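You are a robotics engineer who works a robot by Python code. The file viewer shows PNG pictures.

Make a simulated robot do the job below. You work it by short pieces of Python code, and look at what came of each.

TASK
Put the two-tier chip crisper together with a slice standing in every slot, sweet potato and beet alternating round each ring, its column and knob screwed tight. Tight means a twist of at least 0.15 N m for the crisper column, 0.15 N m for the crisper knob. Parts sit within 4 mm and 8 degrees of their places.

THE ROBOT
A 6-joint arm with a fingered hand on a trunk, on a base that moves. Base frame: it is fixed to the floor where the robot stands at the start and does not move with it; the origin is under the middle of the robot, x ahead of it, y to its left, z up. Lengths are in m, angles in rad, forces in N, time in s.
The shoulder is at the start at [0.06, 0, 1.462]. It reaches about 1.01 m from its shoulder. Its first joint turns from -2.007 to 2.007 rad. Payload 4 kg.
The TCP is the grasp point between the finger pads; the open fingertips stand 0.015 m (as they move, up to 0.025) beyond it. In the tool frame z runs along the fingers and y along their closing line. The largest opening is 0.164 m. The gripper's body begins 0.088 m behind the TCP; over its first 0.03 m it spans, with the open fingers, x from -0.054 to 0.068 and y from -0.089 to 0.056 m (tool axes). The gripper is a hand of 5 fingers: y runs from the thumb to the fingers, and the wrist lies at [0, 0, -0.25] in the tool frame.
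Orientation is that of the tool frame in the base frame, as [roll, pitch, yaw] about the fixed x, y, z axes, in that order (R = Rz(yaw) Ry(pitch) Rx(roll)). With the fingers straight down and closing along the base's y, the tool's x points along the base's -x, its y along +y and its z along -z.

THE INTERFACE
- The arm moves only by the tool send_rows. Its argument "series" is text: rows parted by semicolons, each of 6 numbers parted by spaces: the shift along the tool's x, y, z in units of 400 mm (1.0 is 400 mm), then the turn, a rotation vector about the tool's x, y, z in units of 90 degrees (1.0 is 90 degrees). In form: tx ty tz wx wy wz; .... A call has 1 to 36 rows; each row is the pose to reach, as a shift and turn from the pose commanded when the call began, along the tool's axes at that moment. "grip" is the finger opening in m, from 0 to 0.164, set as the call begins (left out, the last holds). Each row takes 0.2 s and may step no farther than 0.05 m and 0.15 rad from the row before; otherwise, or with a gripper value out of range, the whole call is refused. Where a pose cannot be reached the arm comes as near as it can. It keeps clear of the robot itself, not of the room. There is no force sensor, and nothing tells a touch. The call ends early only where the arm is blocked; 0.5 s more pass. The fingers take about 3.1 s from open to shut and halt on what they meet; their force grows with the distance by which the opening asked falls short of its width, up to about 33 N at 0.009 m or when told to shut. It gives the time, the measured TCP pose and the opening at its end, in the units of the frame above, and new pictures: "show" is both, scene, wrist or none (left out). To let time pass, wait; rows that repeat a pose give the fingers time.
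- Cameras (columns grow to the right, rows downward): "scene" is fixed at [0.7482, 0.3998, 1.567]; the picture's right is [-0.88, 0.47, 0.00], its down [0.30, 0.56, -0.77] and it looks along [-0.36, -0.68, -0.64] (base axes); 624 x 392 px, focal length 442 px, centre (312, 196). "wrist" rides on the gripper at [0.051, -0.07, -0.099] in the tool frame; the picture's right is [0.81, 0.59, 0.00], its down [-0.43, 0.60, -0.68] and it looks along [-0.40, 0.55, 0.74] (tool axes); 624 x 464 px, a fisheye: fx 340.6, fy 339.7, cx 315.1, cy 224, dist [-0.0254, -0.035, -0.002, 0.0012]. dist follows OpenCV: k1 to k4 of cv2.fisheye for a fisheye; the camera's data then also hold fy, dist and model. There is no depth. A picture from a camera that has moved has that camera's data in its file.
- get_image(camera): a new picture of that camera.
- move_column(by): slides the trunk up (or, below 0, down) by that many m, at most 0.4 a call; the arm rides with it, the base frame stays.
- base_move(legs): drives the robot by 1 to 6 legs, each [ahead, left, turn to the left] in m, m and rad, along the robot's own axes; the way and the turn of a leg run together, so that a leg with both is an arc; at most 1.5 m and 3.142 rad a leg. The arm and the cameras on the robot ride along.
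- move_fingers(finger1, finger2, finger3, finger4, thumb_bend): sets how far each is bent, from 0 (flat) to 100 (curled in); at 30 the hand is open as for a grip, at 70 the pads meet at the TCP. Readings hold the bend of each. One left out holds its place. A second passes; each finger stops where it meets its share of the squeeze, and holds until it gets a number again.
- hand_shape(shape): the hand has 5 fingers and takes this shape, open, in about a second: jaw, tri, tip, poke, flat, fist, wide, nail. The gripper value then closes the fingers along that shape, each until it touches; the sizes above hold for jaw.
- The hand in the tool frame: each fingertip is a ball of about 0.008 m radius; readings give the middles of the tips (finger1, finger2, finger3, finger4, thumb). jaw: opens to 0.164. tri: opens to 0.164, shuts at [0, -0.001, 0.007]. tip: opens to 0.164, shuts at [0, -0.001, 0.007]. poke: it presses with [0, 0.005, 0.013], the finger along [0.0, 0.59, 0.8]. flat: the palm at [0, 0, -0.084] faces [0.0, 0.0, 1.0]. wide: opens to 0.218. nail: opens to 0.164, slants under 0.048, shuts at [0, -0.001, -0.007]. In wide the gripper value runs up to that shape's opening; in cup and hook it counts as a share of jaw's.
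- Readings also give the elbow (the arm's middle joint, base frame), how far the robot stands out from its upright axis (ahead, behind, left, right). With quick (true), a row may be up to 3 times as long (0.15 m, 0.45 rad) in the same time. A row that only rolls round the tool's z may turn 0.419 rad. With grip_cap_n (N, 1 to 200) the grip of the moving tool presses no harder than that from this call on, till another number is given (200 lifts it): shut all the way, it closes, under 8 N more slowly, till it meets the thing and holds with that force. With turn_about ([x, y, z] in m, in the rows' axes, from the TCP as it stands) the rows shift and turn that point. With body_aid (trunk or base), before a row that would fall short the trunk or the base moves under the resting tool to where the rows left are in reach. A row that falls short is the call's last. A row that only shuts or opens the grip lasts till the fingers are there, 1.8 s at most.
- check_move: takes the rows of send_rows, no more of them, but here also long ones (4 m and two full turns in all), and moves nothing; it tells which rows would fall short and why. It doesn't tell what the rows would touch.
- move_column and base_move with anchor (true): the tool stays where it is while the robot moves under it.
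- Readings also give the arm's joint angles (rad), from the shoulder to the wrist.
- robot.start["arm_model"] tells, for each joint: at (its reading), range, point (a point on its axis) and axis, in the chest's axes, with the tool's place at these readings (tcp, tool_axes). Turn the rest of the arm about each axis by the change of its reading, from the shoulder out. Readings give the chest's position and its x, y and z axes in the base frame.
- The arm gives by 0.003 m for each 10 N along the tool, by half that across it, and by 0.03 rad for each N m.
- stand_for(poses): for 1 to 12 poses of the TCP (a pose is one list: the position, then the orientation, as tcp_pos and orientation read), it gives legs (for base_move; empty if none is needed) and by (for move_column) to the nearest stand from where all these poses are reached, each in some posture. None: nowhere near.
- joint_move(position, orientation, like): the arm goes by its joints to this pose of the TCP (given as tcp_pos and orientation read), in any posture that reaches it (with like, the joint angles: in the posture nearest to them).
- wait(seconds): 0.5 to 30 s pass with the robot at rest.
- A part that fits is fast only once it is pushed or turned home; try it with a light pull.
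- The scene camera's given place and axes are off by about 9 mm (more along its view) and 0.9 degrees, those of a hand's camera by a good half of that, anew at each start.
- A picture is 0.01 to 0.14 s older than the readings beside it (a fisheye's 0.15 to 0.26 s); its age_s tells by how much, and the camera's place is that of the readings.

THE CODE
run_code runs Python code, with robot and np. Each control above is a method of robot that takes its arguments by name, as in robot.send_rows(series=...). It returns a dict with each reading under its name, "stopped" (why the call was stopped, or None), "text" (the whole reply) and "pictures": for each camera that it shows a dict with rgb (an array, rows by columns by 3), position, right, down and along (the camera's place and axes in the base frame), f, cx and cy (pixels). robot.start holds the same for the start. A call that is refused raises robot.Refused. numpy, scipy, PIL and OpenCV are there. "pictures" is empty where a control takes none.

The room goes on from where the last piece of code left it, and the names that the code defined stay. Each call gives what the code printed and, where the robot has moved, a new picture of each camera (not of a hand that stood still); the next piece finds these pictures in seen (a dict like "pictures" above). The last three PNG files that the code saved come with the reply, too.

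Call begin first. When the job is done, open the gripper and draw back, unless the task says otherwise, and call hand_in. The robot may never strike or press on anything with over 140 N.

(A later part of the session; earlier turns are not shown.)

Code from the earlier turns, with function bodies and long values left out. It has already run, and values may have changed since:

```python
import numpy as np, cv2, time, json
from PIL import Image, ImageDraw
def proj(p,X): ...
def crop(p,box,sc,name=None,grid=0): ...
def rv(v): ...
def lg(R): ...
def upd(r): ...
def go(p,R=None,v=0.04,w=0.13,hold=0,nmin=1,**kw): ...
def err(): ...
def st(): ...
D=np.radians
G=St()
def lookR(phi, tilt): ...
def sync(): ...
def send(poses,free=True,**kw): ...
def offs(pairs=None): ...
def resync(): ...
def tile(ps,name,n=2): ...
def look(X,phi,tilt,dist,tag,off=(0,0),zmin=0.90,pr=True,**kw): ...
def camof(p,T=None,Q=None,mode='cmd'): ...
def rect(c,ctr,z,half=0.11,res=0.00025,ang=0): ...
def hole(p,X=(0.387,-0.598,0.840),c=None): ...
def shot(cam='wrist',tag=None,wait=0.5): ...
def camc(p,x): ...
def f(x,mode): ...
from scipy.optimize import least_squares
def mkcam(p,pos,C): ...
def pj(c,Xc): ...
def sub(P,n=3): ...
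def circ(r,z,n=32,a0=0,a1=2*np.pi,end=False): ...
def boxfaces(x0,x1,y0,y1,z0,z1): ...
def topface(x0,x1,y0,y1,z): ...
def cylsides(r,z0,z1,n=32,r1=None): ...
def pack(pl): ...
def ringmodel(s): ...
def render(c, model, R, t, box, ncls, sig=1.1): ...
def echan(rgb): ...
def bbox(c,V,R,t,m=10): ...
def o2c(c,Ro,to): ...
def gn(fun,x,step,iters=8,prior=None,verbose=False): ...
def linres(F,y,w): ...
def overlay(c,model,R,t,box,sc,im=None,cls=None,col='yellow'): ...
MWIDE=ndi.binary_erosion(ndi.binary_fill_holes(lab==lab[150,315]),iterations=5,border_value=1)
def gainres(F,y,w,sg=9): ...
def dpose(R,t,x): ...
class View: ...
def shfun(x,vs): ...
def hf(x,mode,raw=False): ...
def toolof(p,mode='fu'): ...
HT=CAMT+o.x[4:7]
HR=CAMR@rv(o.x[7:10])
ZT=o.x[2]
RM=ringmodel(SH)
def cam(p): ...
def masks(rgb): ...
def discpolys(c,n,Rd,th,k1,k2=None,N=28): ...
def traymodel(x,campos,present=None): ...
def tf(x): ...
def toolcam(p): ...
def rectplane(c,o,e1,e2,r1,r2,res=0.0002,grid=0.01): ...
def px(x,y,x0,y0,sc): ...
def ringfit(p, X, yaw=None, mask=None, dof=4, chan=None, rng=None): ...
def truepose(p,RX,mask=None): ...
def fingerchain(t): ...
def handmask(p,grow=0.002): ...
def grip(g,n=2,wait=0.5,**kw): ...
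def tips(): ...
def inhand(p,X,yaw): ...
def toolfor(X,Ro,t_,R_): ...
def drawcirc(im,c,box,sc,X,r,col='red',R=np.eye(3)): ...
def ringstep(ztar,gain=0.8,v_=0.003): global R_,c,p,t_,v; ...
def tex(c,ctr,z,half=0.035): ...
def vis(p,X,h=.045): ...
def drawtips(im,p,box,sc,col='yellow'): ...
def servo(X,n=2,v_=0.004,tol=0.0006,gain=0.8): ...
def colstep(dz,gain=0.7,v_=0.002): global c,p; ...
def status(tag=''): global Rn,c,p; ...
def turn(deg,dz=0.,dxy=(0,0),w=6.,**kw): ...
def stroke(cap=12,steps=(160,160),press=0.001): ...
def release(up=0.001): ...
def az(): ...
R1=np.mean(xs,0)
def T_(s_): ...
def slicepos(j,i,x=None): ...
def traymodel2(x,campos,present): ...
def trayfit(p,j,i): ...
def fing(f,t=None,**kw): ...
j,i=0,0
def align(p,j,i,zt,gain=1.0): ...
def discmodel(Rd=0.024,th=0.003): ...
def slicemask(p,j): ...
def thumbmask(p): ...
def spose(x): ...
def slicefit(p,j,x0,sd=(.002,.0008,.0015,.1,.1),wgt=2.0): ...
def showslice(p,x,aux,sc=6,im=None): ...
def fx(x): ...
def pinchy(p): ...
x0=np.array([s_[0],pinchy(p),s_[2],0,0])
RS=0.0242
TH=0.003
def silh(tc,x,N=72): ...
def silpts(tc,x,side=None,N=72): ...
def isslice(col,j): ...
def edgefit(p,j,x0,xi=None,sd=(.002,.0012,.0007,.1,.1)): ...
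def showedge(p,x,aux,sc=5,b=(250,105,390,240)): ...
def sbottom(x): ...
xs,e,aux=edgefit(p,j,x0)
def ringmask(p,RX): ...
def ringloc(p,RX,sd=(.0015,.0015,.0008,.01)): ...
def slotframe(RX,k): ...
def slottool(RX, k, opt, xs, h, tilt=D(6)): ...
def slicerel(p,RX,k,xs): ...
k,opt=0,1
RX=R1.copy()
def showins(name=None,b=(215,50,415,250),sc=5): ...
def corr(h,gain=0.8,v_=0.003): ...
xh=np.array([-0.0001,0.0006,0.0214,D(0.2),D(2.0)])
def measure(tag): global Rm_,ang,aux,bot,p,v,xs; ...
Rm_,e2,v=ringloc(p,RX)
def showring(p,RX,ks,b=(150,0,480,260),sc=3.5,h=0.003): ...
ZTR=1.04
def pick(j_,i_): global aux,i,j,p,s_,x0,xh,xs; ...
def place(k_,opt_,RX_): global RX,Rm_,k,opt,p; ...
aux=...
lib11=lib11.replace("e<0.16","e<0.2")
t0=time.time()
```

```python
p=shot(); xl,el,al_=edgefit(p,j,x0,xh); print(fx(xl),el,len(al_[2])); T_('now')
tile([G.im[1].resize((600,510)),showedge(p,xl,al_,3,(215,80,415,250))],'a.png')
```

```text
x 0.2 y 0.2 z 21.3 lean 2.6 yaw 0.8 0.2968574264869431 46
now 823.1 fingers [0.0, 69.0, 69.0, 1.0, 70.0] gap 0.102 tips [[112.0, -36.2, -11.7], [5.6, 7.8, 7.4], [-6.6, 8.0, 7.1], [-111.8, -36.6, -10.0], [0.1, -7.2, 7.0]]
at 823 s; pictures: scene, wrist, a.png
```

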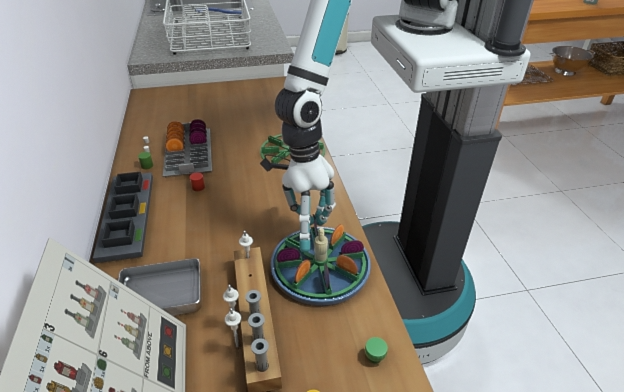

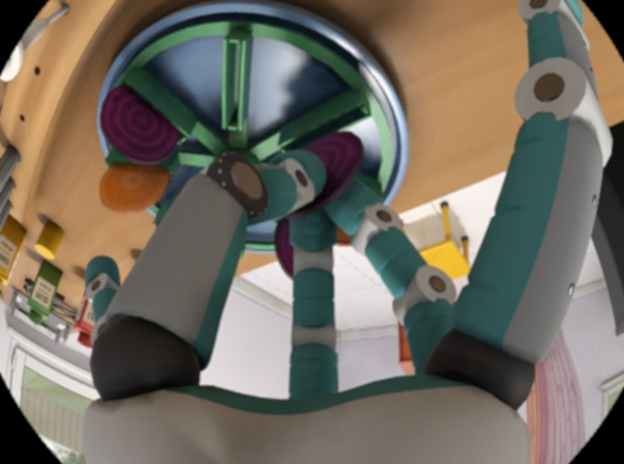

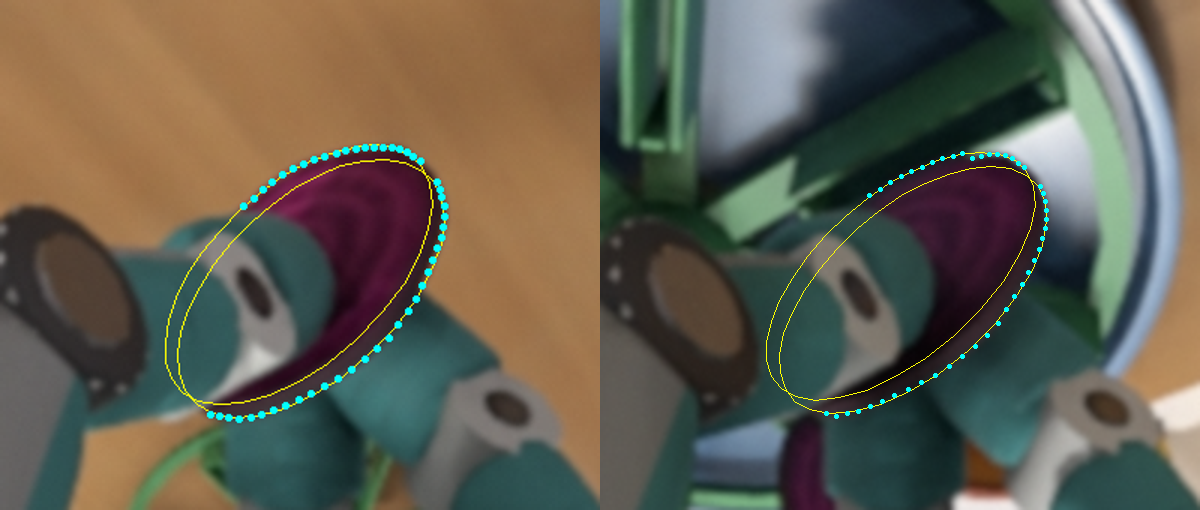

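```python
lib12=r'''
def mloose(tag):
    global p,xs,xh,Rm_,aux,v,bot,ang
    p=shot(); xl,e,aux=edgefit(p,j,np.array([x0[0],pinchy(p),x0[2],0,0]),xh); Rm_,e2,v=ringloc(p,RX)
    if e<0.7 and len(aux[2])>=36: xh=xl
    else: print('   weak fit')
    xs=xl; bot,ang=slicerel(p,Rm_,k,xh)
    print(tag,'|',fx(xl),'e %.2f n %d'%(e,len(aux[2])),'| ring',((Rm_-RX)[:3]*1000).round(1),'%.1f'%(np.degrees(Rm_[3]-RX[3])),'| r,t,h',(bot*1000).round(1),ang.round(1))
def ok():
    assert np.linalg.norm((Rm_-RX)[:3])<0.003 and abs(Rm_[3]-RX[3])<D(1.5),'ring moved'
    assert abs(xs[2]-x0[2])<0.0026 and abs(xs[0]-x0[0])<0.003 and len(aux[2])>15,'slice shifted'
def insert():
    global p,Rm_
    mloose('hover'); ok(); G.im.append(showedge(p,xs,aux,2,(215,80,415,250)))
    for n in range(5):
        if abs(ang[0])>2.2 or abs(ang[1])>2.2:
            P,R=slottool(RX,k,opt,xh,0.021,D(8)); go(P-(cam(p)['P']-G.cp),R,v=0.003,w=0.02)
        elif abs(bot[1])<0.0008 and abs(bot[0])<0.0013: break
        else: corr(0.020,0.75)
        mloose('fix'); ok()
    assert abs(bot[1])<0.0014,'not lined up'
    corr(0.011,0.4); measure('in'); ok(); G.im.append(showins(None,(215,80,415,250),2))
    assert abs(xs[3]-xh[3])<D(4),'tipped'
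    corr(0.0034,0.5); measure('down'); ok()
    if bot[2]>0.0044: corr(0.0032,0.3); measure('down2'); ok()
    fing(65.5,65)
    go(G.cp+[0,0,0.02],v=0.005); go(G.cp+[0,0,0.045],v=0.015); p=shot(); Rm_,e2,v=ringloc(p,RX)
    G.im.append(showring(p,Rm_,[k],(215,20,415,190) if opt>0 else (215,50,415,220),2))
def place(k_,opt_,RX_):
    global k,opt,RX
    k,opt,RX=k_,opt_,RX_
    P,R=slottool(RX,k,opt,xh,0.0215,D(8)); zt=max(ZTR,G.posts[-1][1]+0.075)
    if zt>G.cp[2]+0.003: go([G.cp[0],G.cp[1],zt],v=0.025)
    go([P[0],P[1],zt],R,v=0.035,w=0.12)
    go(P+[0,0,0.022],v=0.022); go(P,v=0.005); insert()
'''
open('lib12.py','w').write(lib12); exec(lib12)
G.im=G.im[:2]; insert(); tile(G.im,'a.png',3); st()
```

```text
hover | x 0.1 y -0.0 z 21.2 lean 1.2 yaw 0.8 e 0.36 n 45 | ring [-0.8 -0.7  0.1] 0.2 | r,t,h [-1.4 -0.8 22.7] [-4.5 -0.1]
fix | x 0.1 y -0.0 z 21.2 lean 0.7 yaw -0.3 e 0.30 n 47 | ring [-0.4  0.1 -0.3] 0.1 | r,t,h [-0.3  0.4 21.1] [-0.3  1. ]
in | x 0.1 y 0.0 z 21.3 lean 0.1 yaw -0.4 e 0.46 n 48 | ring [-0.9 -0.1 -1.3] 0.0 e 3.7 | r,t,h [-0.6  0.7 10.7] [-0.3  1. ] arm [ 1.8  0.2 -0.1]
down | x 0.1 y -0.0 z 21.0 lean 0.6 yaw -0.1 e 0.40 n 32 | ring [-0.8  0.7 -0.1] -0.1 e 3.9 | r,t,h [-0.3  0.4  3.6] [-0.3  1.1] arm [1.8 1.  1.3]
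t 834.7 p [ 0.41   -0.2288  0.9722] phi 163.2 e_mm [ 1.2 -0.5  1. ] e_deg [-0.12 -0.04 -0.06] gap 0.0998 q [-0.75  0.69  0.    1.88  0.24  0.5  -2.58]
at 835 s; pictures: scene, wrist, a.png
```

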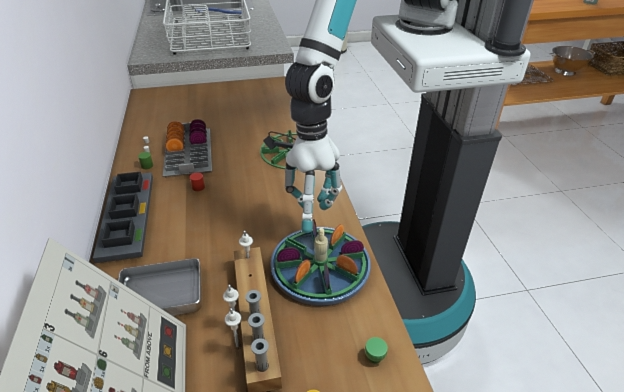

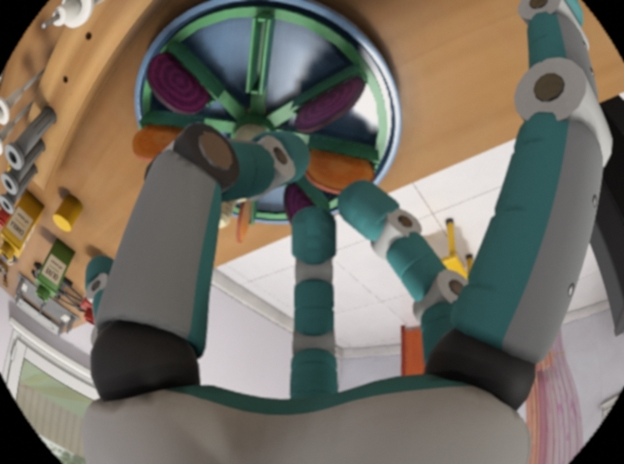

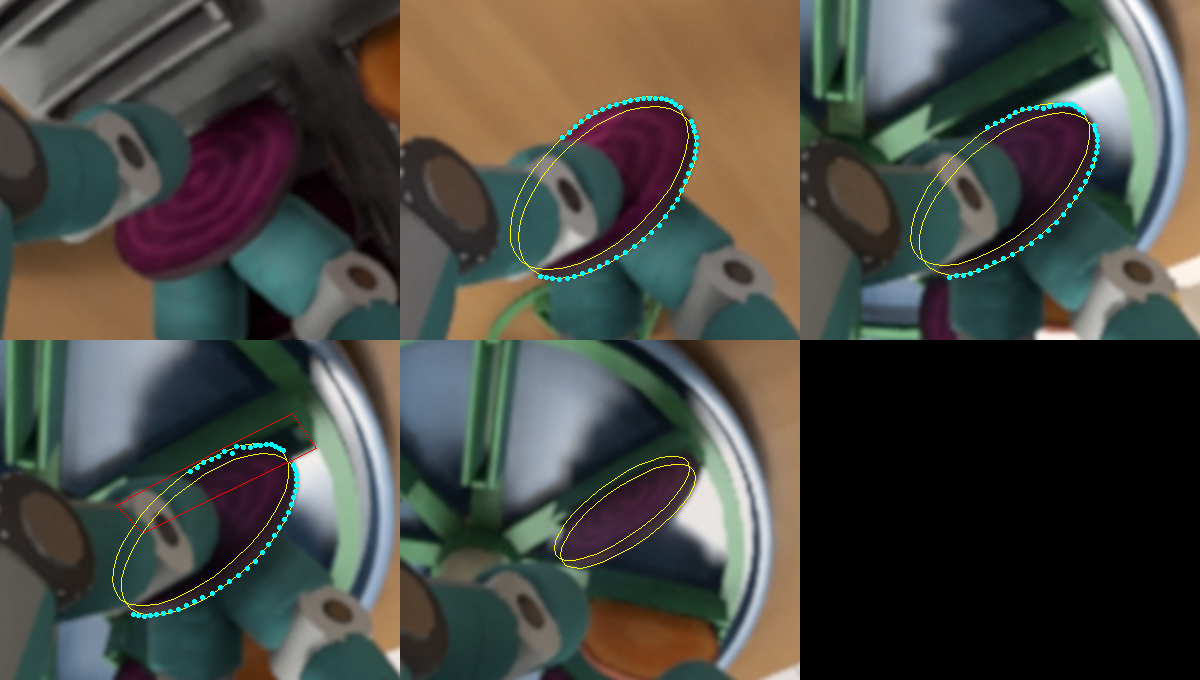

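```python
pick(1,3); place(7,-1,R1); tile(G.im,'a.png',3); st()
```

```text
tray [-0.4 -0.5] e 0.127 slice in tool [-2.2  0.7 45.6]
tray [-0.2  0. ] e 0.132 slice in tool [-1.  -1.8 39.9]
tray [-0.2  0.4] e 0.132 slice in tool [ 0.3 -1.2 21.9]
tray [-0.5 -0.4] e 0.133 slice in tool [ 0.3 -0.4 21.8]
in hand x 0.3 y 1.1 z 21.8 lean 0.0 yaw 0.0 -> x 0.3 y 1.0 z 21.6 lean 6.3 yaw -2.5 e 0.34 n 49 tips [[6.5, 8.4, 7.7], [-4.6, 8.8, 7.4], [0.2, -6.4, 7.0]] [-12. -10.]
hover | x 0.2 y 1.0 z 21.6 lean 5.8 yaw -1.0 e 0.51 n 47 | ring [-0.5  0.2 -0.4] -0.2 | r,t,h [ 0.1  3.1 22.5] [ 0.5 -1.4]
fix | x 0.1 y 0.9 z 21.6 lean 6.2 yaw -0.6 e 0.47 n 48 | ring [-0.7  0.3 -0.5] -0.2 | r,t,h [-0.1 -1.1 20.2] [-0.  -1.8]
fix | x 0.1 y 0.9 z 21.6 lean 6.2 yaw -0.5 e 0.47 n 48 | ring [-0.7  0.3 -0.4] -0.2 | r,t,h [-0.1 -1.1 20.2] [-0.  -1.8]
fix | x 0.1 y 0.9 z 21.6 lean 6.1 yaw -0.8 e 0.48 n 48 | ring [-0.6 -0.2 -0.6] -0.1 | r,t,h [ 0.6 -0.  21. ] [ 0.1 -1.6]
in | x 0.1 y 1.0 z 21.5 lean 5.6 yaw -0.9 e 0.48 n 46 | ring [-0.7 -0.3 -0.8] -0.1 e 3.4 | r,t,h [ 0.4  0.3 10.5] [ 0.1 -1.7] arm [ 0.2 -0.3  1.2]
down | x 0.4 y 0.8 z 21.1 lean 6.0 yaw -1.2 e 0.45 n 38 | ring [-0.6  0.   0.3] -0.1 e 3.4 | r,t,h [0.3 0.9 3.8] [ 0.1 -1.7] arm [1.  0.2 2.7]
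t 880.5 p [ 0.4606 -0.2251  0.9696] phi 24.4 e_mm [-0.2 -0.4 -1. ] e_deg [ 0.24 -0.1  -0.1 ] gap 0.0997 q [-0.7   0.77  0.    1.73  0.28  0.55 -0.23]
at 881 s; pictures: scene, wrist, a.png
```

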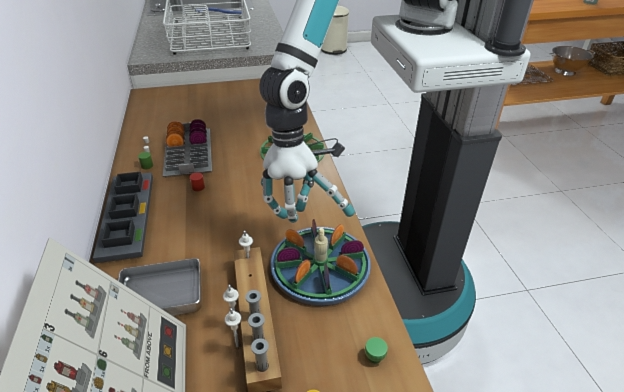

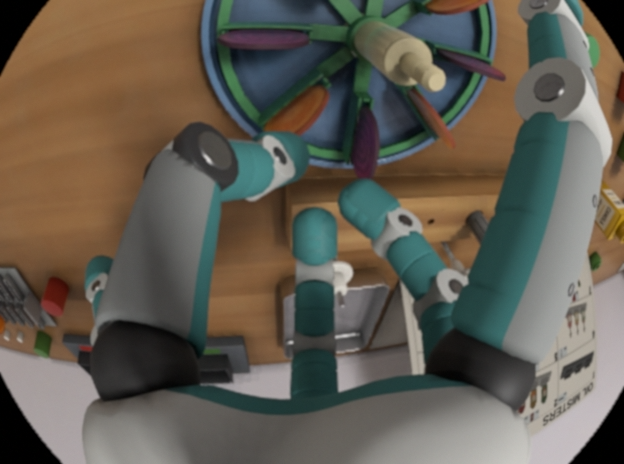

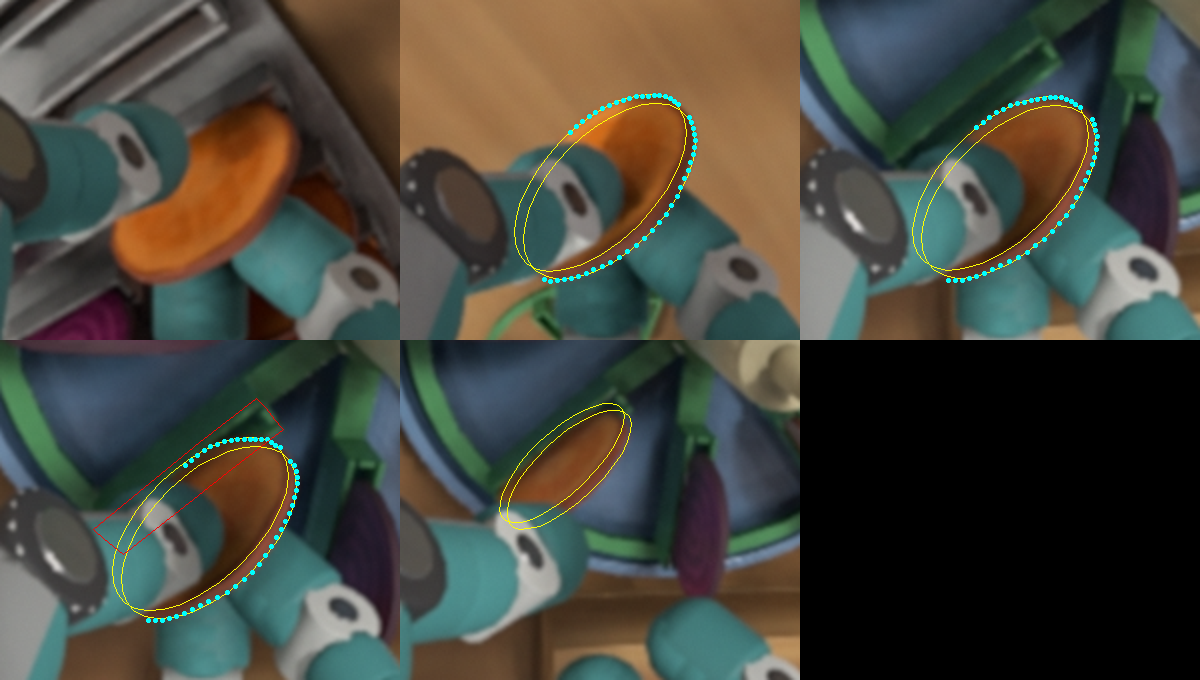

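```python
lib13=r'''
def edgepts(p,j,uv,n,rng):
    img=p['rgb'].astype(np.float32); s=np.arange(-14,14.01,.25)
    Pp=(uv[:,None]+n[:,None]*s[None,:,None]).astype(np.float32); tg=np.stack([-n[:,1],n[:,0]],1)[:,None].astype(np.float32)
    pr=np.mean([cv2.remap(img,(Pp+tg*k)[...,0],(Pp+tg*k)[...,1],cv2.INTER_LINEAR) for k in(-1,0,1)],0); sl=isslice(pr,j); E=[];I=[]
    for a in range(len(uv)):
        cand=[k for k in range(18,len(s)-20) if abs(s[k])<=rng and sl[a,k] and not sl[a,k+1] and sl[a,k-10:k-2].mean()>.7 and not sl[a,k+6:k+18].any()]
        if not cand: continue
        k=min(cand,key=lambda k:abs(s[k]))
        ci=pr[a,k-10:k-6].mean(0); co=pr[a,k+9:k+13].mean(0); dv=co-ci
        if dv@dv<150: continue
        al=(pr[a,k-10:k+13]-ci)@dv/(dv@dv); cr=np.where((al[:-1]<.5)&(al[1:]>=.5))[0]
        if len(cr)==0: continue
        q=cr[np.argmin(abs(cr-10))]; ke=k-10+q+(.5-al[q])/(al[q+1]-al[q]); E.append(uv[a]+n[a]*(s[0]+ke*.25)); I.append(a)
    return np.array(E).reshape(-1,2),np.array(I,int)
def wsil(c,R,t,side=None,N=48):
    an=np.linspace(0,2*np.pi,N,endpoint=False); e=np.stack([np.cos(an),0*an,np.sin(an)],1)
    if side is None:
        co=R.T@(c['position']-t); vis=((co-e*RS)*e).sum(1)>0; side=np.where(vis,-np.sign(co[1]),np.sign(co[1]))
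    P=e*RS+np.outer(side,[0,TH/2,0]); Tn=np.stack([-np.sin(an),0*an,np.cos(an)],1)
    uv=proj(c,P@R.T+t); tv=proj(c,(P+Tn*1e-4)@R.T+t)-uv; n=np.stack([tv[:,1],-tv[:,0]],1); n/=np.linalg.norm(n,axis=1)[:,None]
    n*=np.sign(((uv-uv.mean(0))*n).sum(1))[:,None]; return uv,n,side,e[:,2]>-0.1
def stpose(RX,k,x):
    o,F,th=slotframe(RX,k); return F@rv([x[3],0,0]),o+F@np.array([x[0],x[1],x[2]])
def standfit(ps,RXs,k,j):
    x=np.array([0,0,.0272,0.]); x0_=x.copy()
    for rng in(6,4,2.5):
        ob=[]
        for p,RX in zip(ps,RXs):
            c=cam(p); uv,n,side,up=wsil(c,*stpose(RX,k,x)); ui=uv.round().astype(int); good=up&(ui[:,1]>3)&(ui[:,1]<460)&(ui[:,0]>3)&(ui[:,0]<620); good[good]=MWIDE[ui[good,1],ui[good,0]]
            E,I=edgepts(p,j,uv,n,rng); m=good[I]; ob.append((c,RX,side,E[m],I[m],n))
        def f(x): return np.hstack([((wsil(c,*stpose(RX,k,x),side)[0][I]-E)*n[I]).sum(1) for c,RX,side,E,I,n in ob]+[(x-x0_)/[.005,.005,.005,.2],[(x[1]+x[3]*0.020)/0.0003]])
        o=least_squares(f,x,x_scale=[.001,.001,.001,.03],loss='soft_l1',f_scale=.7); x=o.x
    return x,sum(len(q[4]) for q in ob),np.median(np.abs(o.fun[:-5]))
def audit(ps,RX,cols):
    RXs=[ringloc(p,RX)[0] for p in ps]; print('ring',(np.array(RXs)-RX)*[1000,1000,1000,57.3]); xs_=[]
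    for k in range(8):
        x,n,e=standfit(ps,RXs,k,cols[k]); xs_.append(x); print(k,'beet  ' if cols[k]==0 else 'potato','r %.1f t %.1f z %.1f lean %.1f  n %d e %.2f'%(x[0]*1e3,x[1]*1e3,x[2]*1e3,np.degrees(x[3]),n,e))
    ims=[]
    for p,R_ in zip(ps,RXs):
        c=cam(p); u=proj(c,RX[:3]+[0,0,.02])[0].astype(int); b=(u[0]-150,u[1]-135,u[0]+150,u[1]+115); im=crop(c,b,2.1); d=ImageDraw.Draw(im)
        for k in range(8):
            uv,n,side,up=wsil(c,*stpose(R_,k,xs_[k]))
            for q in (uv[up]-b[:2]+.5)*2.1: d.point(tuple(q),fill='yellow')
        ims.append(im)
    return ims,xs_
'''
open('lib13.py','w').write(lib13); exec(lib13)
go([G.cp[0],G.cp[1],1.03],v=0.02); go([0.42,-0.18,1.03],D(30)); upd(robot.hand_shape(shape='wide'))
ps=[look(R1[:3]+[0,0,.02],D(f_),0,0.24,'L%d'%n,off=(0,-0.2),zmin=0.99,v=0.02,pr=False) for n,f_ in enumerate([-60,10,80,150])]
ims,XL=audit(ps,R1,[0,1]*4); tile(ims,'a.png')
```

```text
ring [[-0.2429  0.5941 -0.4325  0.107 ]
 [-0.711   0.3071 -1.0125  0.0244]
 [ 0.0239 -0.0368  0.2328 -0.0282]
 [-0.55   -0.2505 -0.7738  0.0875]]
0 beet   r 2.2 t -0.3 z 27.7 lean 0.3  n 85 e 0.36
1 potato r -1.6 t 0.1 z 28.0 lean 0.4  n 95 e 0.43
2 beet   r -0.2 t -0.3 z 26.7 lean 0.5  n 98 e 0.44
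3 potato r -1.9 t 0.3 z 27.3 lean -0.4  n 81 e 0.28
4 beet   r 2.1 t -0.4 z 27.1 lean 0.8  n 98 e 0.31
5 potato r -2.0 t 0.2 z 27.0 lean -0.8  n 97 e 0.38
6 beet   r 2.1 t 0.3 z 27.7 lean -0.5  n 89 e 0.35
7 potato r 2.1 t 0.1 z 27.6 lean -0.2  n 94 e 0.40
at 896 s; pictures: scene, wrist, a.png
```

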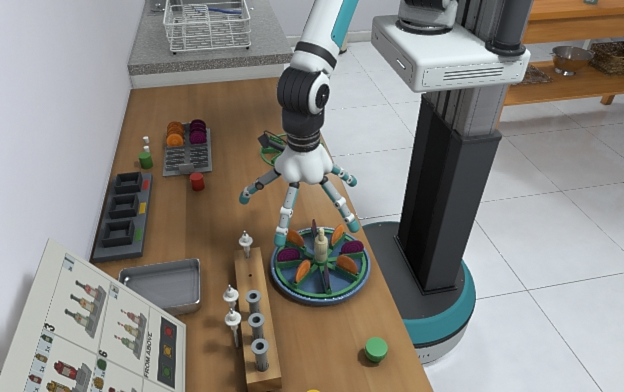

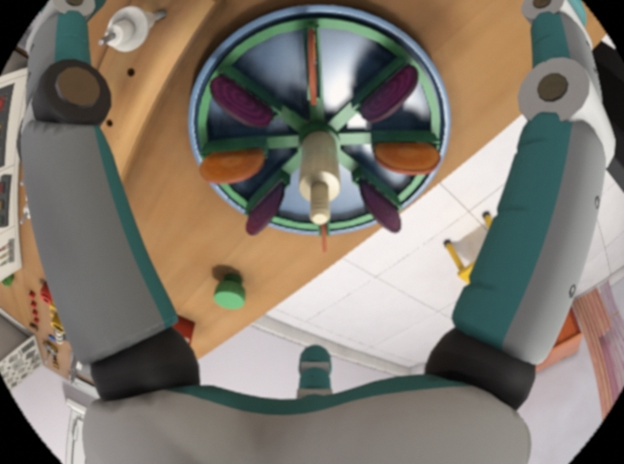

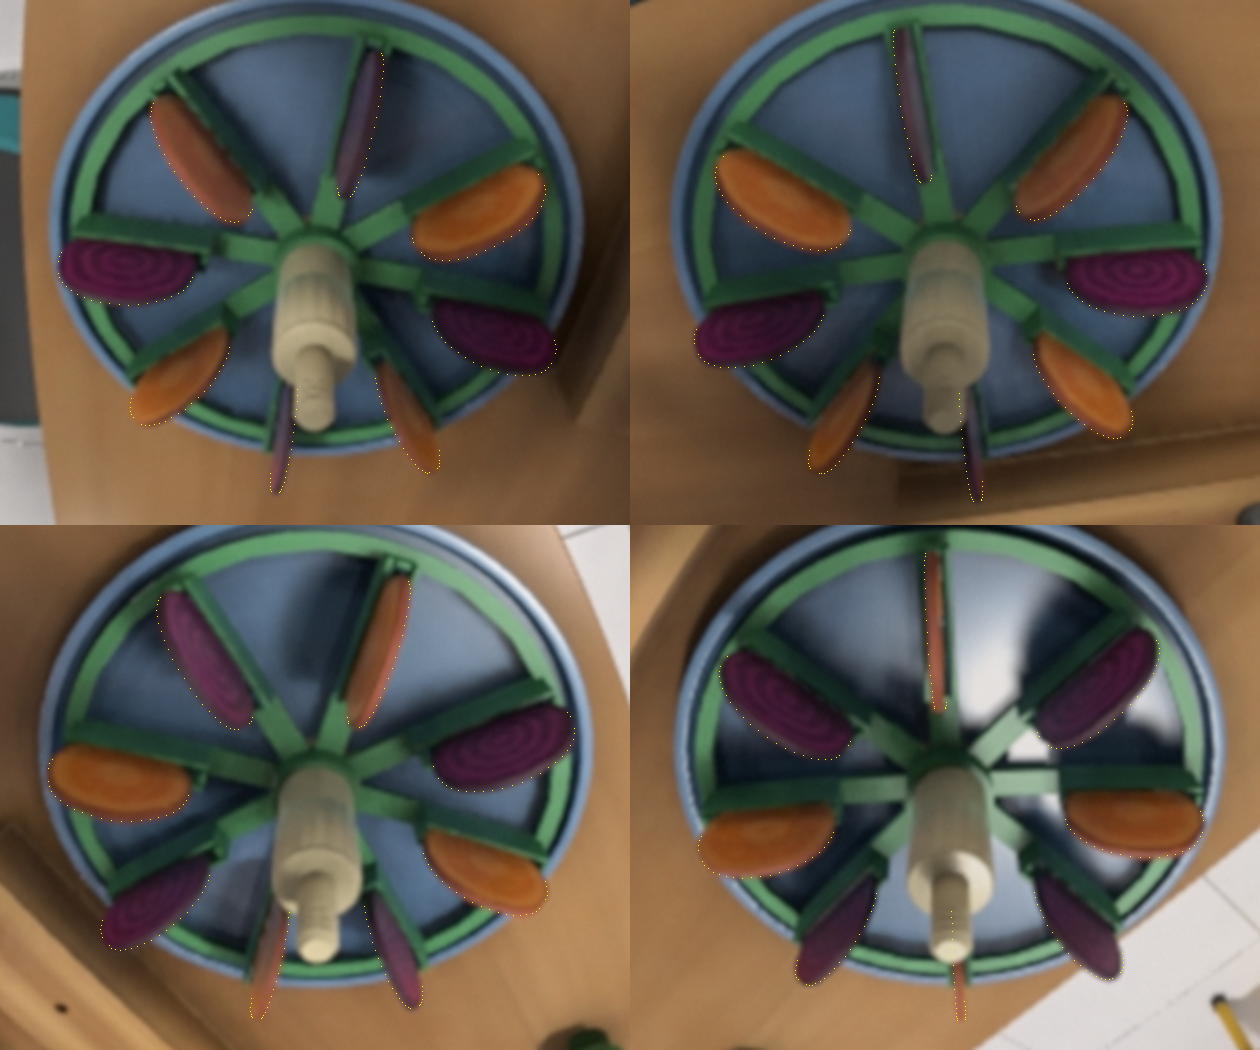

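```python
go([0.38,-0.35,1.04],D(40)); go([0.30,-0.58,1.0],D(4))
a=look([0.2872,-0.6034,0.85],D(4),0,0.2,'r2',off=(0,-0.25),zmin=0.92,v=0.015)
RB,e,v=ringfit(a,[0.2872,-0.6034,ZT],0.4581); print(RB,e)
upd(robot.hand_shape(shape='tip')); grip(0.041,grip_cap_n=15); fing(60.5,60,finger1=0,finger4=0); tips()
go([RB[0],RB[1],0.90],RB[3]-D(22.5),v=0.015); go([RB[0],RB[1],0.878],v=0.004)
p=shot(); x,e,v=ringfit(p,RB[:3],RB[3],handmask(p)); print(x,e,(x[:3]-cam(p)['P'])*1000); tips(); st()
```

```text
r2 d 0.200 e [ 0.6 -0.6 -0.3] [-0.16 -0.16  0.08] cam [ 0.8 -0.   0.5] [-0.   -0.07  0.12] [ 0.02  0.57  0.    2.38  0.    0.19 -0.37]
[ 0.2868 -0.6045  0.8399  0.4588] 3.2185037
gap 0.1057 tips [[117.6, -37.7, -16.5], [17.5, 23.5, 7.4], [-16.6, 23.1, 6.5], [-112.2, -36.3, -10.6], [-1.1, -29.2, 5.7]]
[ 0.2868 -0.6034  0.8399  0.4587] 3.9603243 [ -2.4105   2.1697 -37.7485]
gap 0.1064 tips [[119.2, -39.3, -17.6], [17.5, 23.5, 7.4], [-16.6, 23.1, 6.5], [-112.2, -36.3, -10.6], [-1.1, -29.2, 5.7]]
t 911.3 p [ 0.2897 -0.6059  0.879 ] phi 4.1 e_mm [ 2.9 -1.4  1. ] e_deg [-0.16 -0.16  0.29] gap 0.1064 q [ 0.04  0.74  0.    2.29  0.    0.11 -0.38]
at 911 s; pictures: scene, wrist
```

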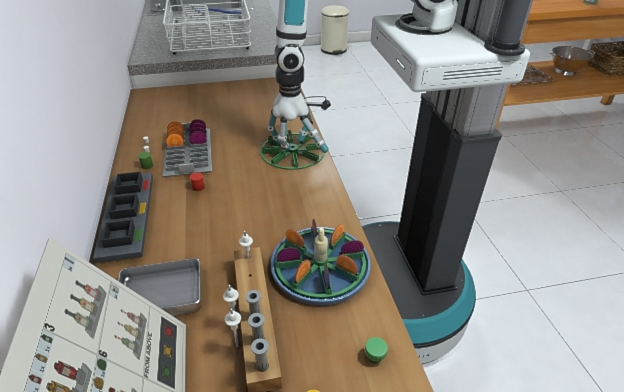

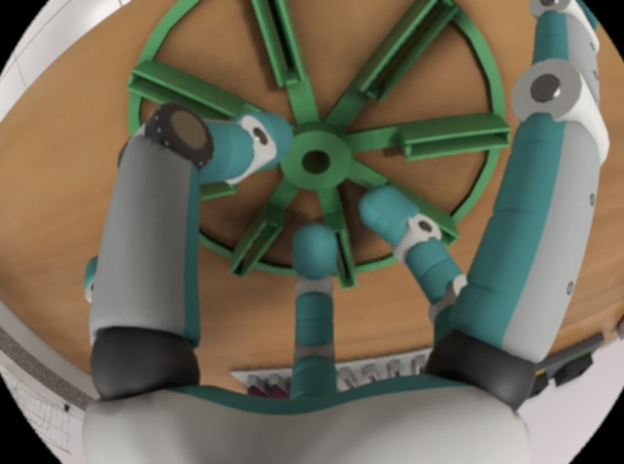

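```python
def hubstep(h,gain=0.8,v_=0.003):
    global p,x
    dx=x[:3]-cam(p)['P']; go(G.cp+[dx[0]*gain,dx[1]*gain,dx[2]+h],v=v_)
    p=shot(); x,e,v=ringfit(p,x[:3],x[3],handmask(p)); print(x,'e %.1f'%e,((x[:3]-cam(p)['P'])*1000).round(1))
hubstep(0.030); hubstep(0.024); hubstep(0.0182,0.6,0.002)
if cam(p)['P'][2]-x[2]>0.0188: hubstep(0.0180,0.3,0.002)
fing(62,62); tips(); fing(65,65); tips()
p=shot(); x,e,v=ringfit(p,x[:3],x[3],handmask(p)); print(x,e,(x[:3]-cam(p)['P'])*1000)
go(G.cp+[0,0,0.02],v=0.004); p=shot(); tips()
t_,R_,e,v=inhand(p,x[:3]+[0,0,.02],x[3]); c=cam(p); print(t_*1000,np.degrees(lg(c['R']@R_)),e)
overlay(v.c,RM,v.R,v.t,(80,0,560,340),2.5,cls=[2,4]).save('a.png')
```

```text
[ 0.2866 -0.6042  0.8405  0.4578] e 4.1 [ -0.   -0.5 -30.3]
[ 0.2875 -0.6031  0.8403  0.4581] e 3.8 [  0.1   0.1 -23.4]
[ 0.2889 -0.6036  0.8397  0.4591] e 4.0 [  2.6   0.1 -19.1]
[ 0.2883 -0.6033  0.8407  0.4695] e 3.9 [  1.6  -0.1 -19.4]
gap 0.1069 tips [[119.2, -39.3, -17.6], [15.8, 19.9, 6.6], [-16.0, 20.1, 6.2], [-112.2, -36.3, -10.6], [-0.5, -25.2, 6.6]]
gap 0.107 tips [[119.2, -39.3, -17.6], [12.6, 16.1, 7.6], [-10.8, 19.3, 8.1], [-112.2, -36.3, -10.6], [-0.4, -24.7, 7.9]]
[ 0.2884 -0.6032  0.8403  0.4696] 3.964771 [  0.3321   0.2593 -20.4715]
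gap 0.108 tips [[119.2, -39.3, -17.6], [15.0, 18.8, 10.6], [-7.7, 22.5, 9.8], [-112.2, -36.3, -10.6], [0.4, -18.3, 7.5]]
[ 1.5107  1.6258 22.1321] [ 1.8321  4.4976 31.2067] 4.065313
at 922 s; pictures: scene, wrist, a.png
```

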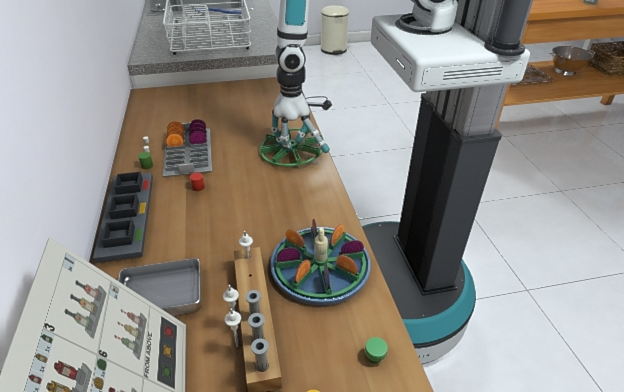

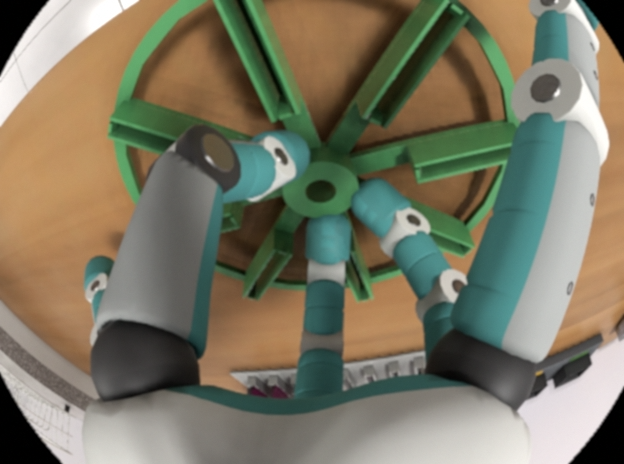

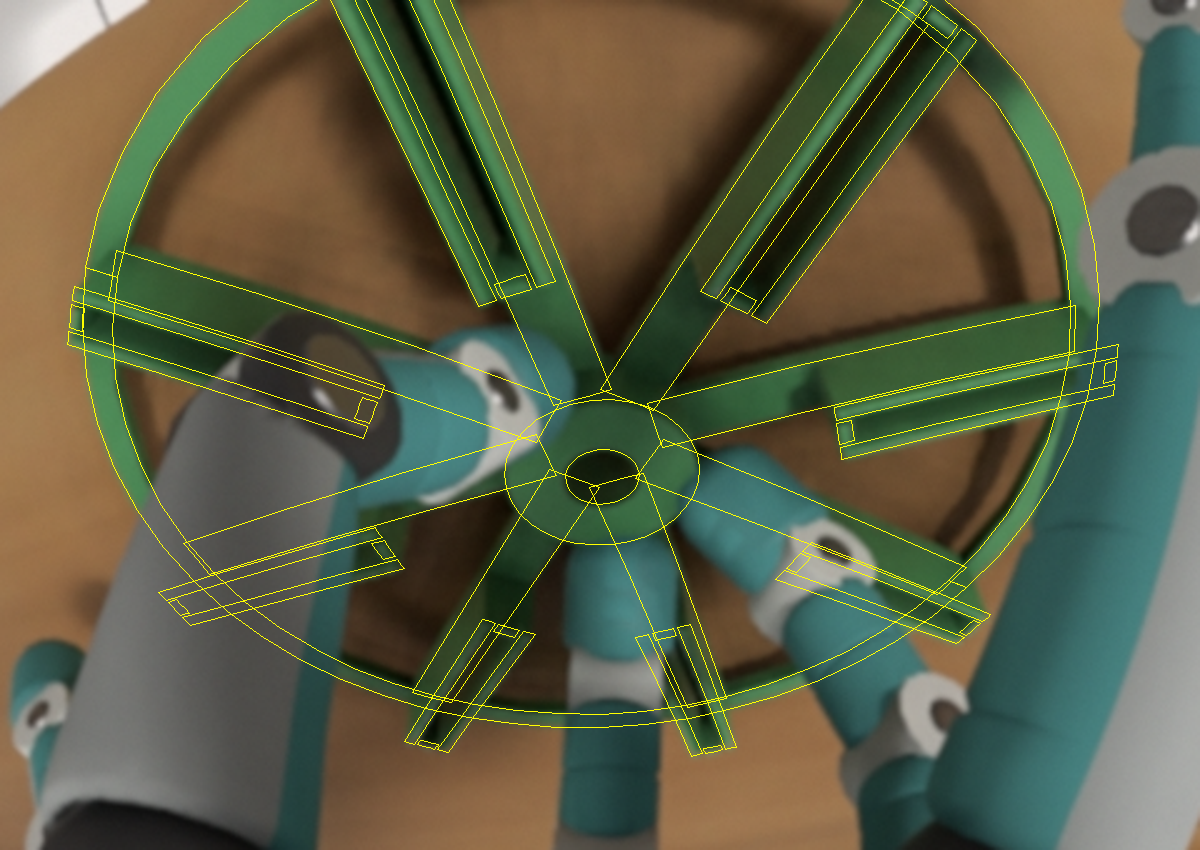

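```python
def inhand2(p,t_,R_):
    c=cam(p); m=ringmask(p,R1) if c['P'][1]>-0.3 else handmask(p); v=View(c,HR.T@R_,HR.T@(t_-HT),m,RM)
    x,e=gn(lambda x:v.res(RM,*dpose(v.R,v.t,x),sig=2.5),np.zeros(6),np.array([3e-4,3e-4,5e-4,.005,.005,.004])*3,5); v=View(c,*dpose(v.R,v.t,x),m,RM); x,e=v.fit(RM)
    return HT+HR@v.t,HR@v.R,e,v
for n in range(4):
    p=shot(wait=1.0); t_,R_,e,v=inhand2(p,t_,R_); c=cam(p); print((t_*1000).round(1),np.degrees(lg(c['R']@R_)).round(1),e,(p['tips'][[1,2,4]]*1000).round(1).tolist())
```

```text
[ 1.5  1.6 22.2] [ 1.8  4.5 31.2] 4.078676 [[15.0, 18.8, 10.6], [-7.7, 22.5, 9.8], [0.4, -18.3, 7.5]]
[ 1.5  1.6 22.2] [ 1.8  4.5 31.2] 4.1204386 [[15.0, 18.8, 10.6], [-7.7, 22.5, 9.8], [0.4, -18.3, 7.5]]
[ 1.5  1.6 22.1] [ 1.8  4.5 31.2] 4.0721183 [[15.0, 18.8, 10.6], [-7.7, 22.5, 9.8], [0.4, -18.3, 7.5]]
[ 1.5  1.6 22.2] [ 1.8  4.5 31.2] 4.1447167 [[15.0, 18.8, 10.6], [-7.7, 22.5, 9.8], [0.4, -18.3, 7.5]]
at 926 s; pictures: scene, wrist
```

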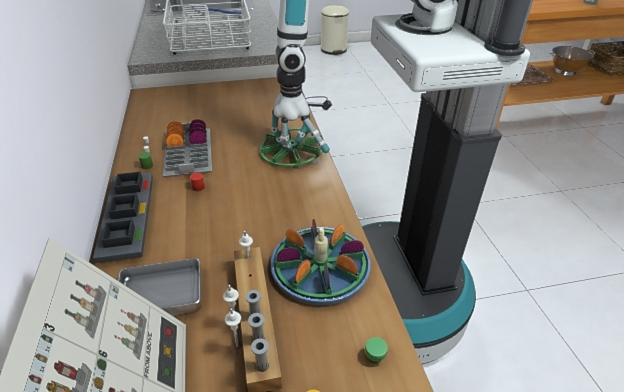

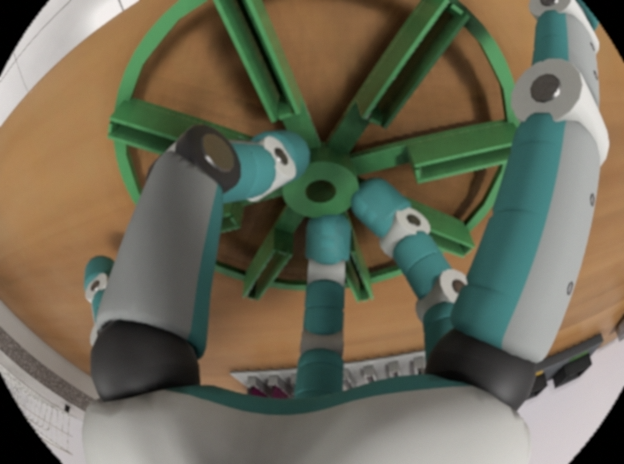

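```python
def chk(tag):
    global p,c,t_,R_,v
    p=shot(); t_,R_,e,v=inhand2(p,t_,R_); c=cam(p); print(tag,(t_*1000).round(1),np.degrees(lg(c['R']@R_)).round(1),'e %.1f'%e,(p['tips'][[1,2,4]]*1000).round(1).tolist())
P0=G.cp.copy(); send([(P0+d_,G.cR) for d_ in np.array([[0,0,.02],[0,0,0],[.02,0,0],[0,0,0],[0,.02,0],[0,0,0]])]); chk('shaken')
assert t_[2]<0.0228
go(G.cp+[0.06,0.08,0.03],v=0.012); 
YAW2=D(27.44)
P,R=toolfor([0.38,-0.42,0.92],rv([0,0,YAW2]),t_,R_); go(P,R,v=0.015,w=0.03); chk('mid'); st()
```

```text
shaken [ 1.6  1.7 22.2] [ 2.1  4.6 31.3] e 4.1 [[15.0, 18.8, 10.6], [-8.4, 22.1, 10.3], [0.4, -18.3, 7.5]]
mid [ 1.6  1.7 22.2] [ 0.4  0.2 27.8] e 4.4 [[15.0, 18.8, 10.6], [-8.4, 22.1, 10.3], [0.4, -18.3, 7.5]]
t 933.3 p [ 0.3783 -0.4223  0.942 ] phi 0.5 e_mm [ 1.8 -1.2  0. ] e_deg [0.14 0.09 0.24] gap 0.108 q [-0.47  0.61  0.    2.18 -0.12  0.27  0.3 ]
at 933 s; pictures: scene, wrist
```

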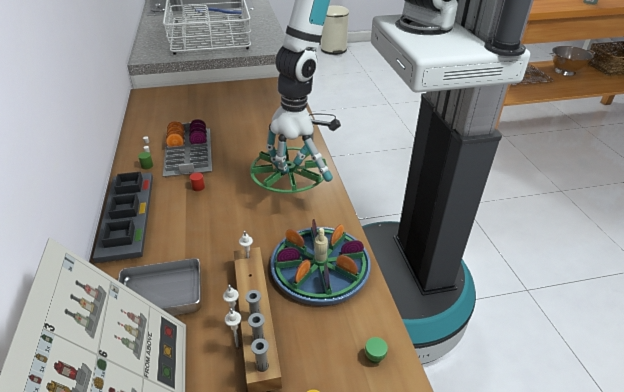

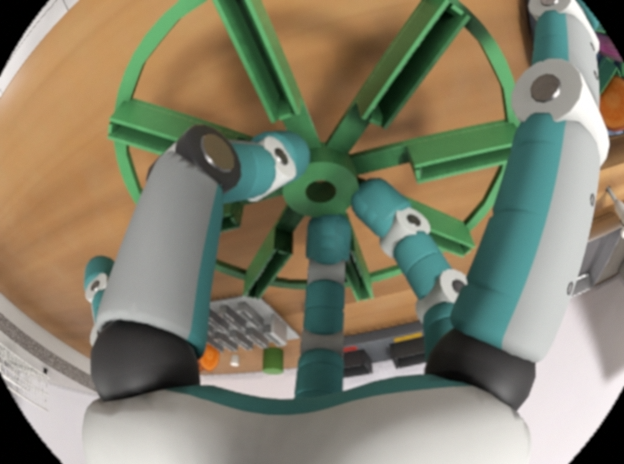

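```python
LV=[cam(G.pics['L%d'%n]) for n in range(4)]; ims=[]
R1=R1+np.array([-0.0003,0.0001,-0.0003,0.001])
ST2=np.array([R1[0],R1[1],R1[2]+0.0933])
for c_ in LV:
    u=proj(c_,ST2)[0].astype(int); b=(u[0]-25,u[1]-50,u[0]+25,u[1]+15); im=crop(c_,b,6); drawcirc(im,c_,b,6,ST2,.0042); drawcirc(im,c_,b,6,ST2-[0,0,.0302],.013); ims.append(im)
tile(ims,'b.png',4)
P,R=toolfor([0.38,-0.42,0.98],rv([0,0,YAW2]),t_,R_); go(P,R,v=0.015)
P,R=toolfor([ST2[0],ST2[1],0.98],rv([0,0,YAW2]),t_,R_); go(P,R,v=0.015)
P,R=toolfor([ST2[0],ST2[1],0.963],rv([0,0,YAW2]),t_,R_); go(P,R,v=0.004)
G.posts=[]
chk('hover'); print((c['P']+c['R']@t_-ST2)*1000)
box=(230,60,410,260); im=crop(p,box,5); drawcirc(im,c,box,5,ST2,.0042); drawcirc(im,c,box,5,ST2-[0,0,.0302],.013); drawcirc(im,c,box,5,R1[:3]+[0,0,.0129],.0164,'yellow'); im.save('a.png')
```

```text
hover [ 1.6  1.7 22.3] [ 0.7  0.1 27.3] e 4.6 [[15.0, 18.8, 10.6], [-8.4, 22.1, 10.3], [0.4, -18.3, 7.5]]
[ 1.8242  0.8631 11.7355]
at 941 s; pictures: scene, wrist, b.png, a.png
```

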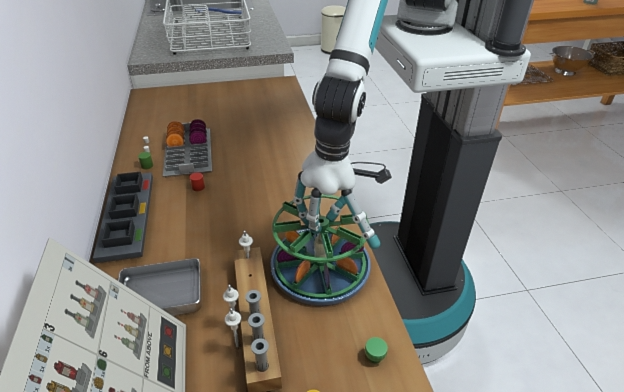

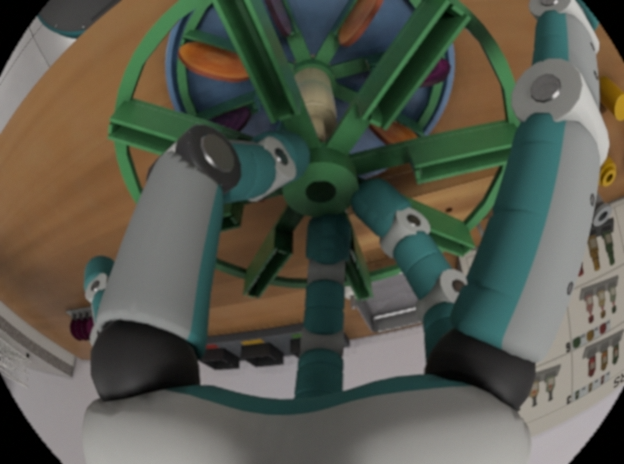

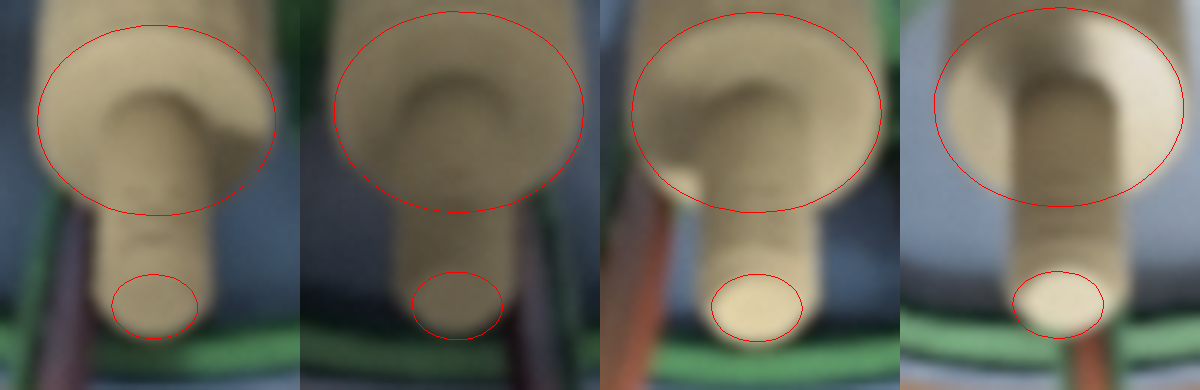

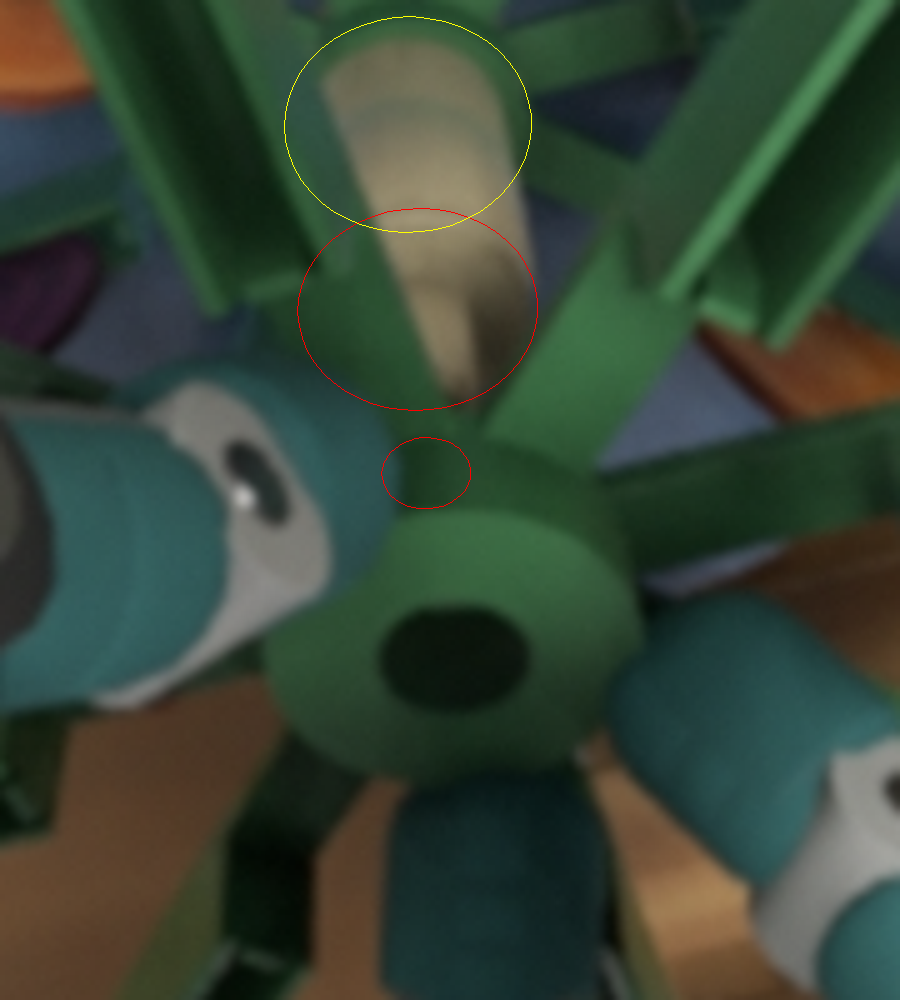

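```python
def rstep(h,gain=0.7,v_=0.003):
    X=c['P']+c['R']@t_-ST2; go(G.cp+np.r_[-X[:2]*gain,h-X[2]],v=v_); chk('h %.0f'%(h*1000)); X=c['P']+c['R']@t_-ST2
    print('     off',(X*1000).round(1),'arm',((c['P']-G.cp)*1000).round(1)); return X
X=rstep(0.007); X=rstep(0.003,0.6,0.002)
if np.hypot(X[0],X[1])>0.001: X=rstep(0.002,0.6,0.002)
X=rstep(-0.004,0.4,0.002); 
box=(230,60,410,260); im=crop(p,box,5); drawcirc(im,c,box,5,ST2,.0042); drawcirc(im,c,box,5,ST2-[0,0,.0302],.013); im.save('a.png')
```

```text
h 7 [ 1.6  1.7 22.3] [ 0.6  0.2 27.3] e 4.8 [[15.0, 18.8, 10.6], [-8.4, 22.1, 10.3], [0.4, -18.3, 7.5]]
     off [ 1.  -0.6  7. ] arm [ 2.3 -0.   0.4]
h 3 [ 1.6  1.7 22.3] [ 0.7  0.1 27.3] e 4.9 [[15.0, 18.8, 10.6], [-8.4, 22.1, 10.3], [0.4, -18.3, 7.5]]
     off [ 0.5 -0.2  2.7] arm [ 2.3 -0.   0.1]
h -4 [ 1.9  1.6 22.3] [ 1.7  0.1 27.4] e 4.8 [[15.0, 18.8, 10.6], [-8.4, 22.1, 10.3], [0.4, -18.3, 7.5]]
     off [-0.7 -0.7 -3. ] arm [ 1.5 -0.9  1.2]
at 945 s; pictures: scene, wrist, a.png
```

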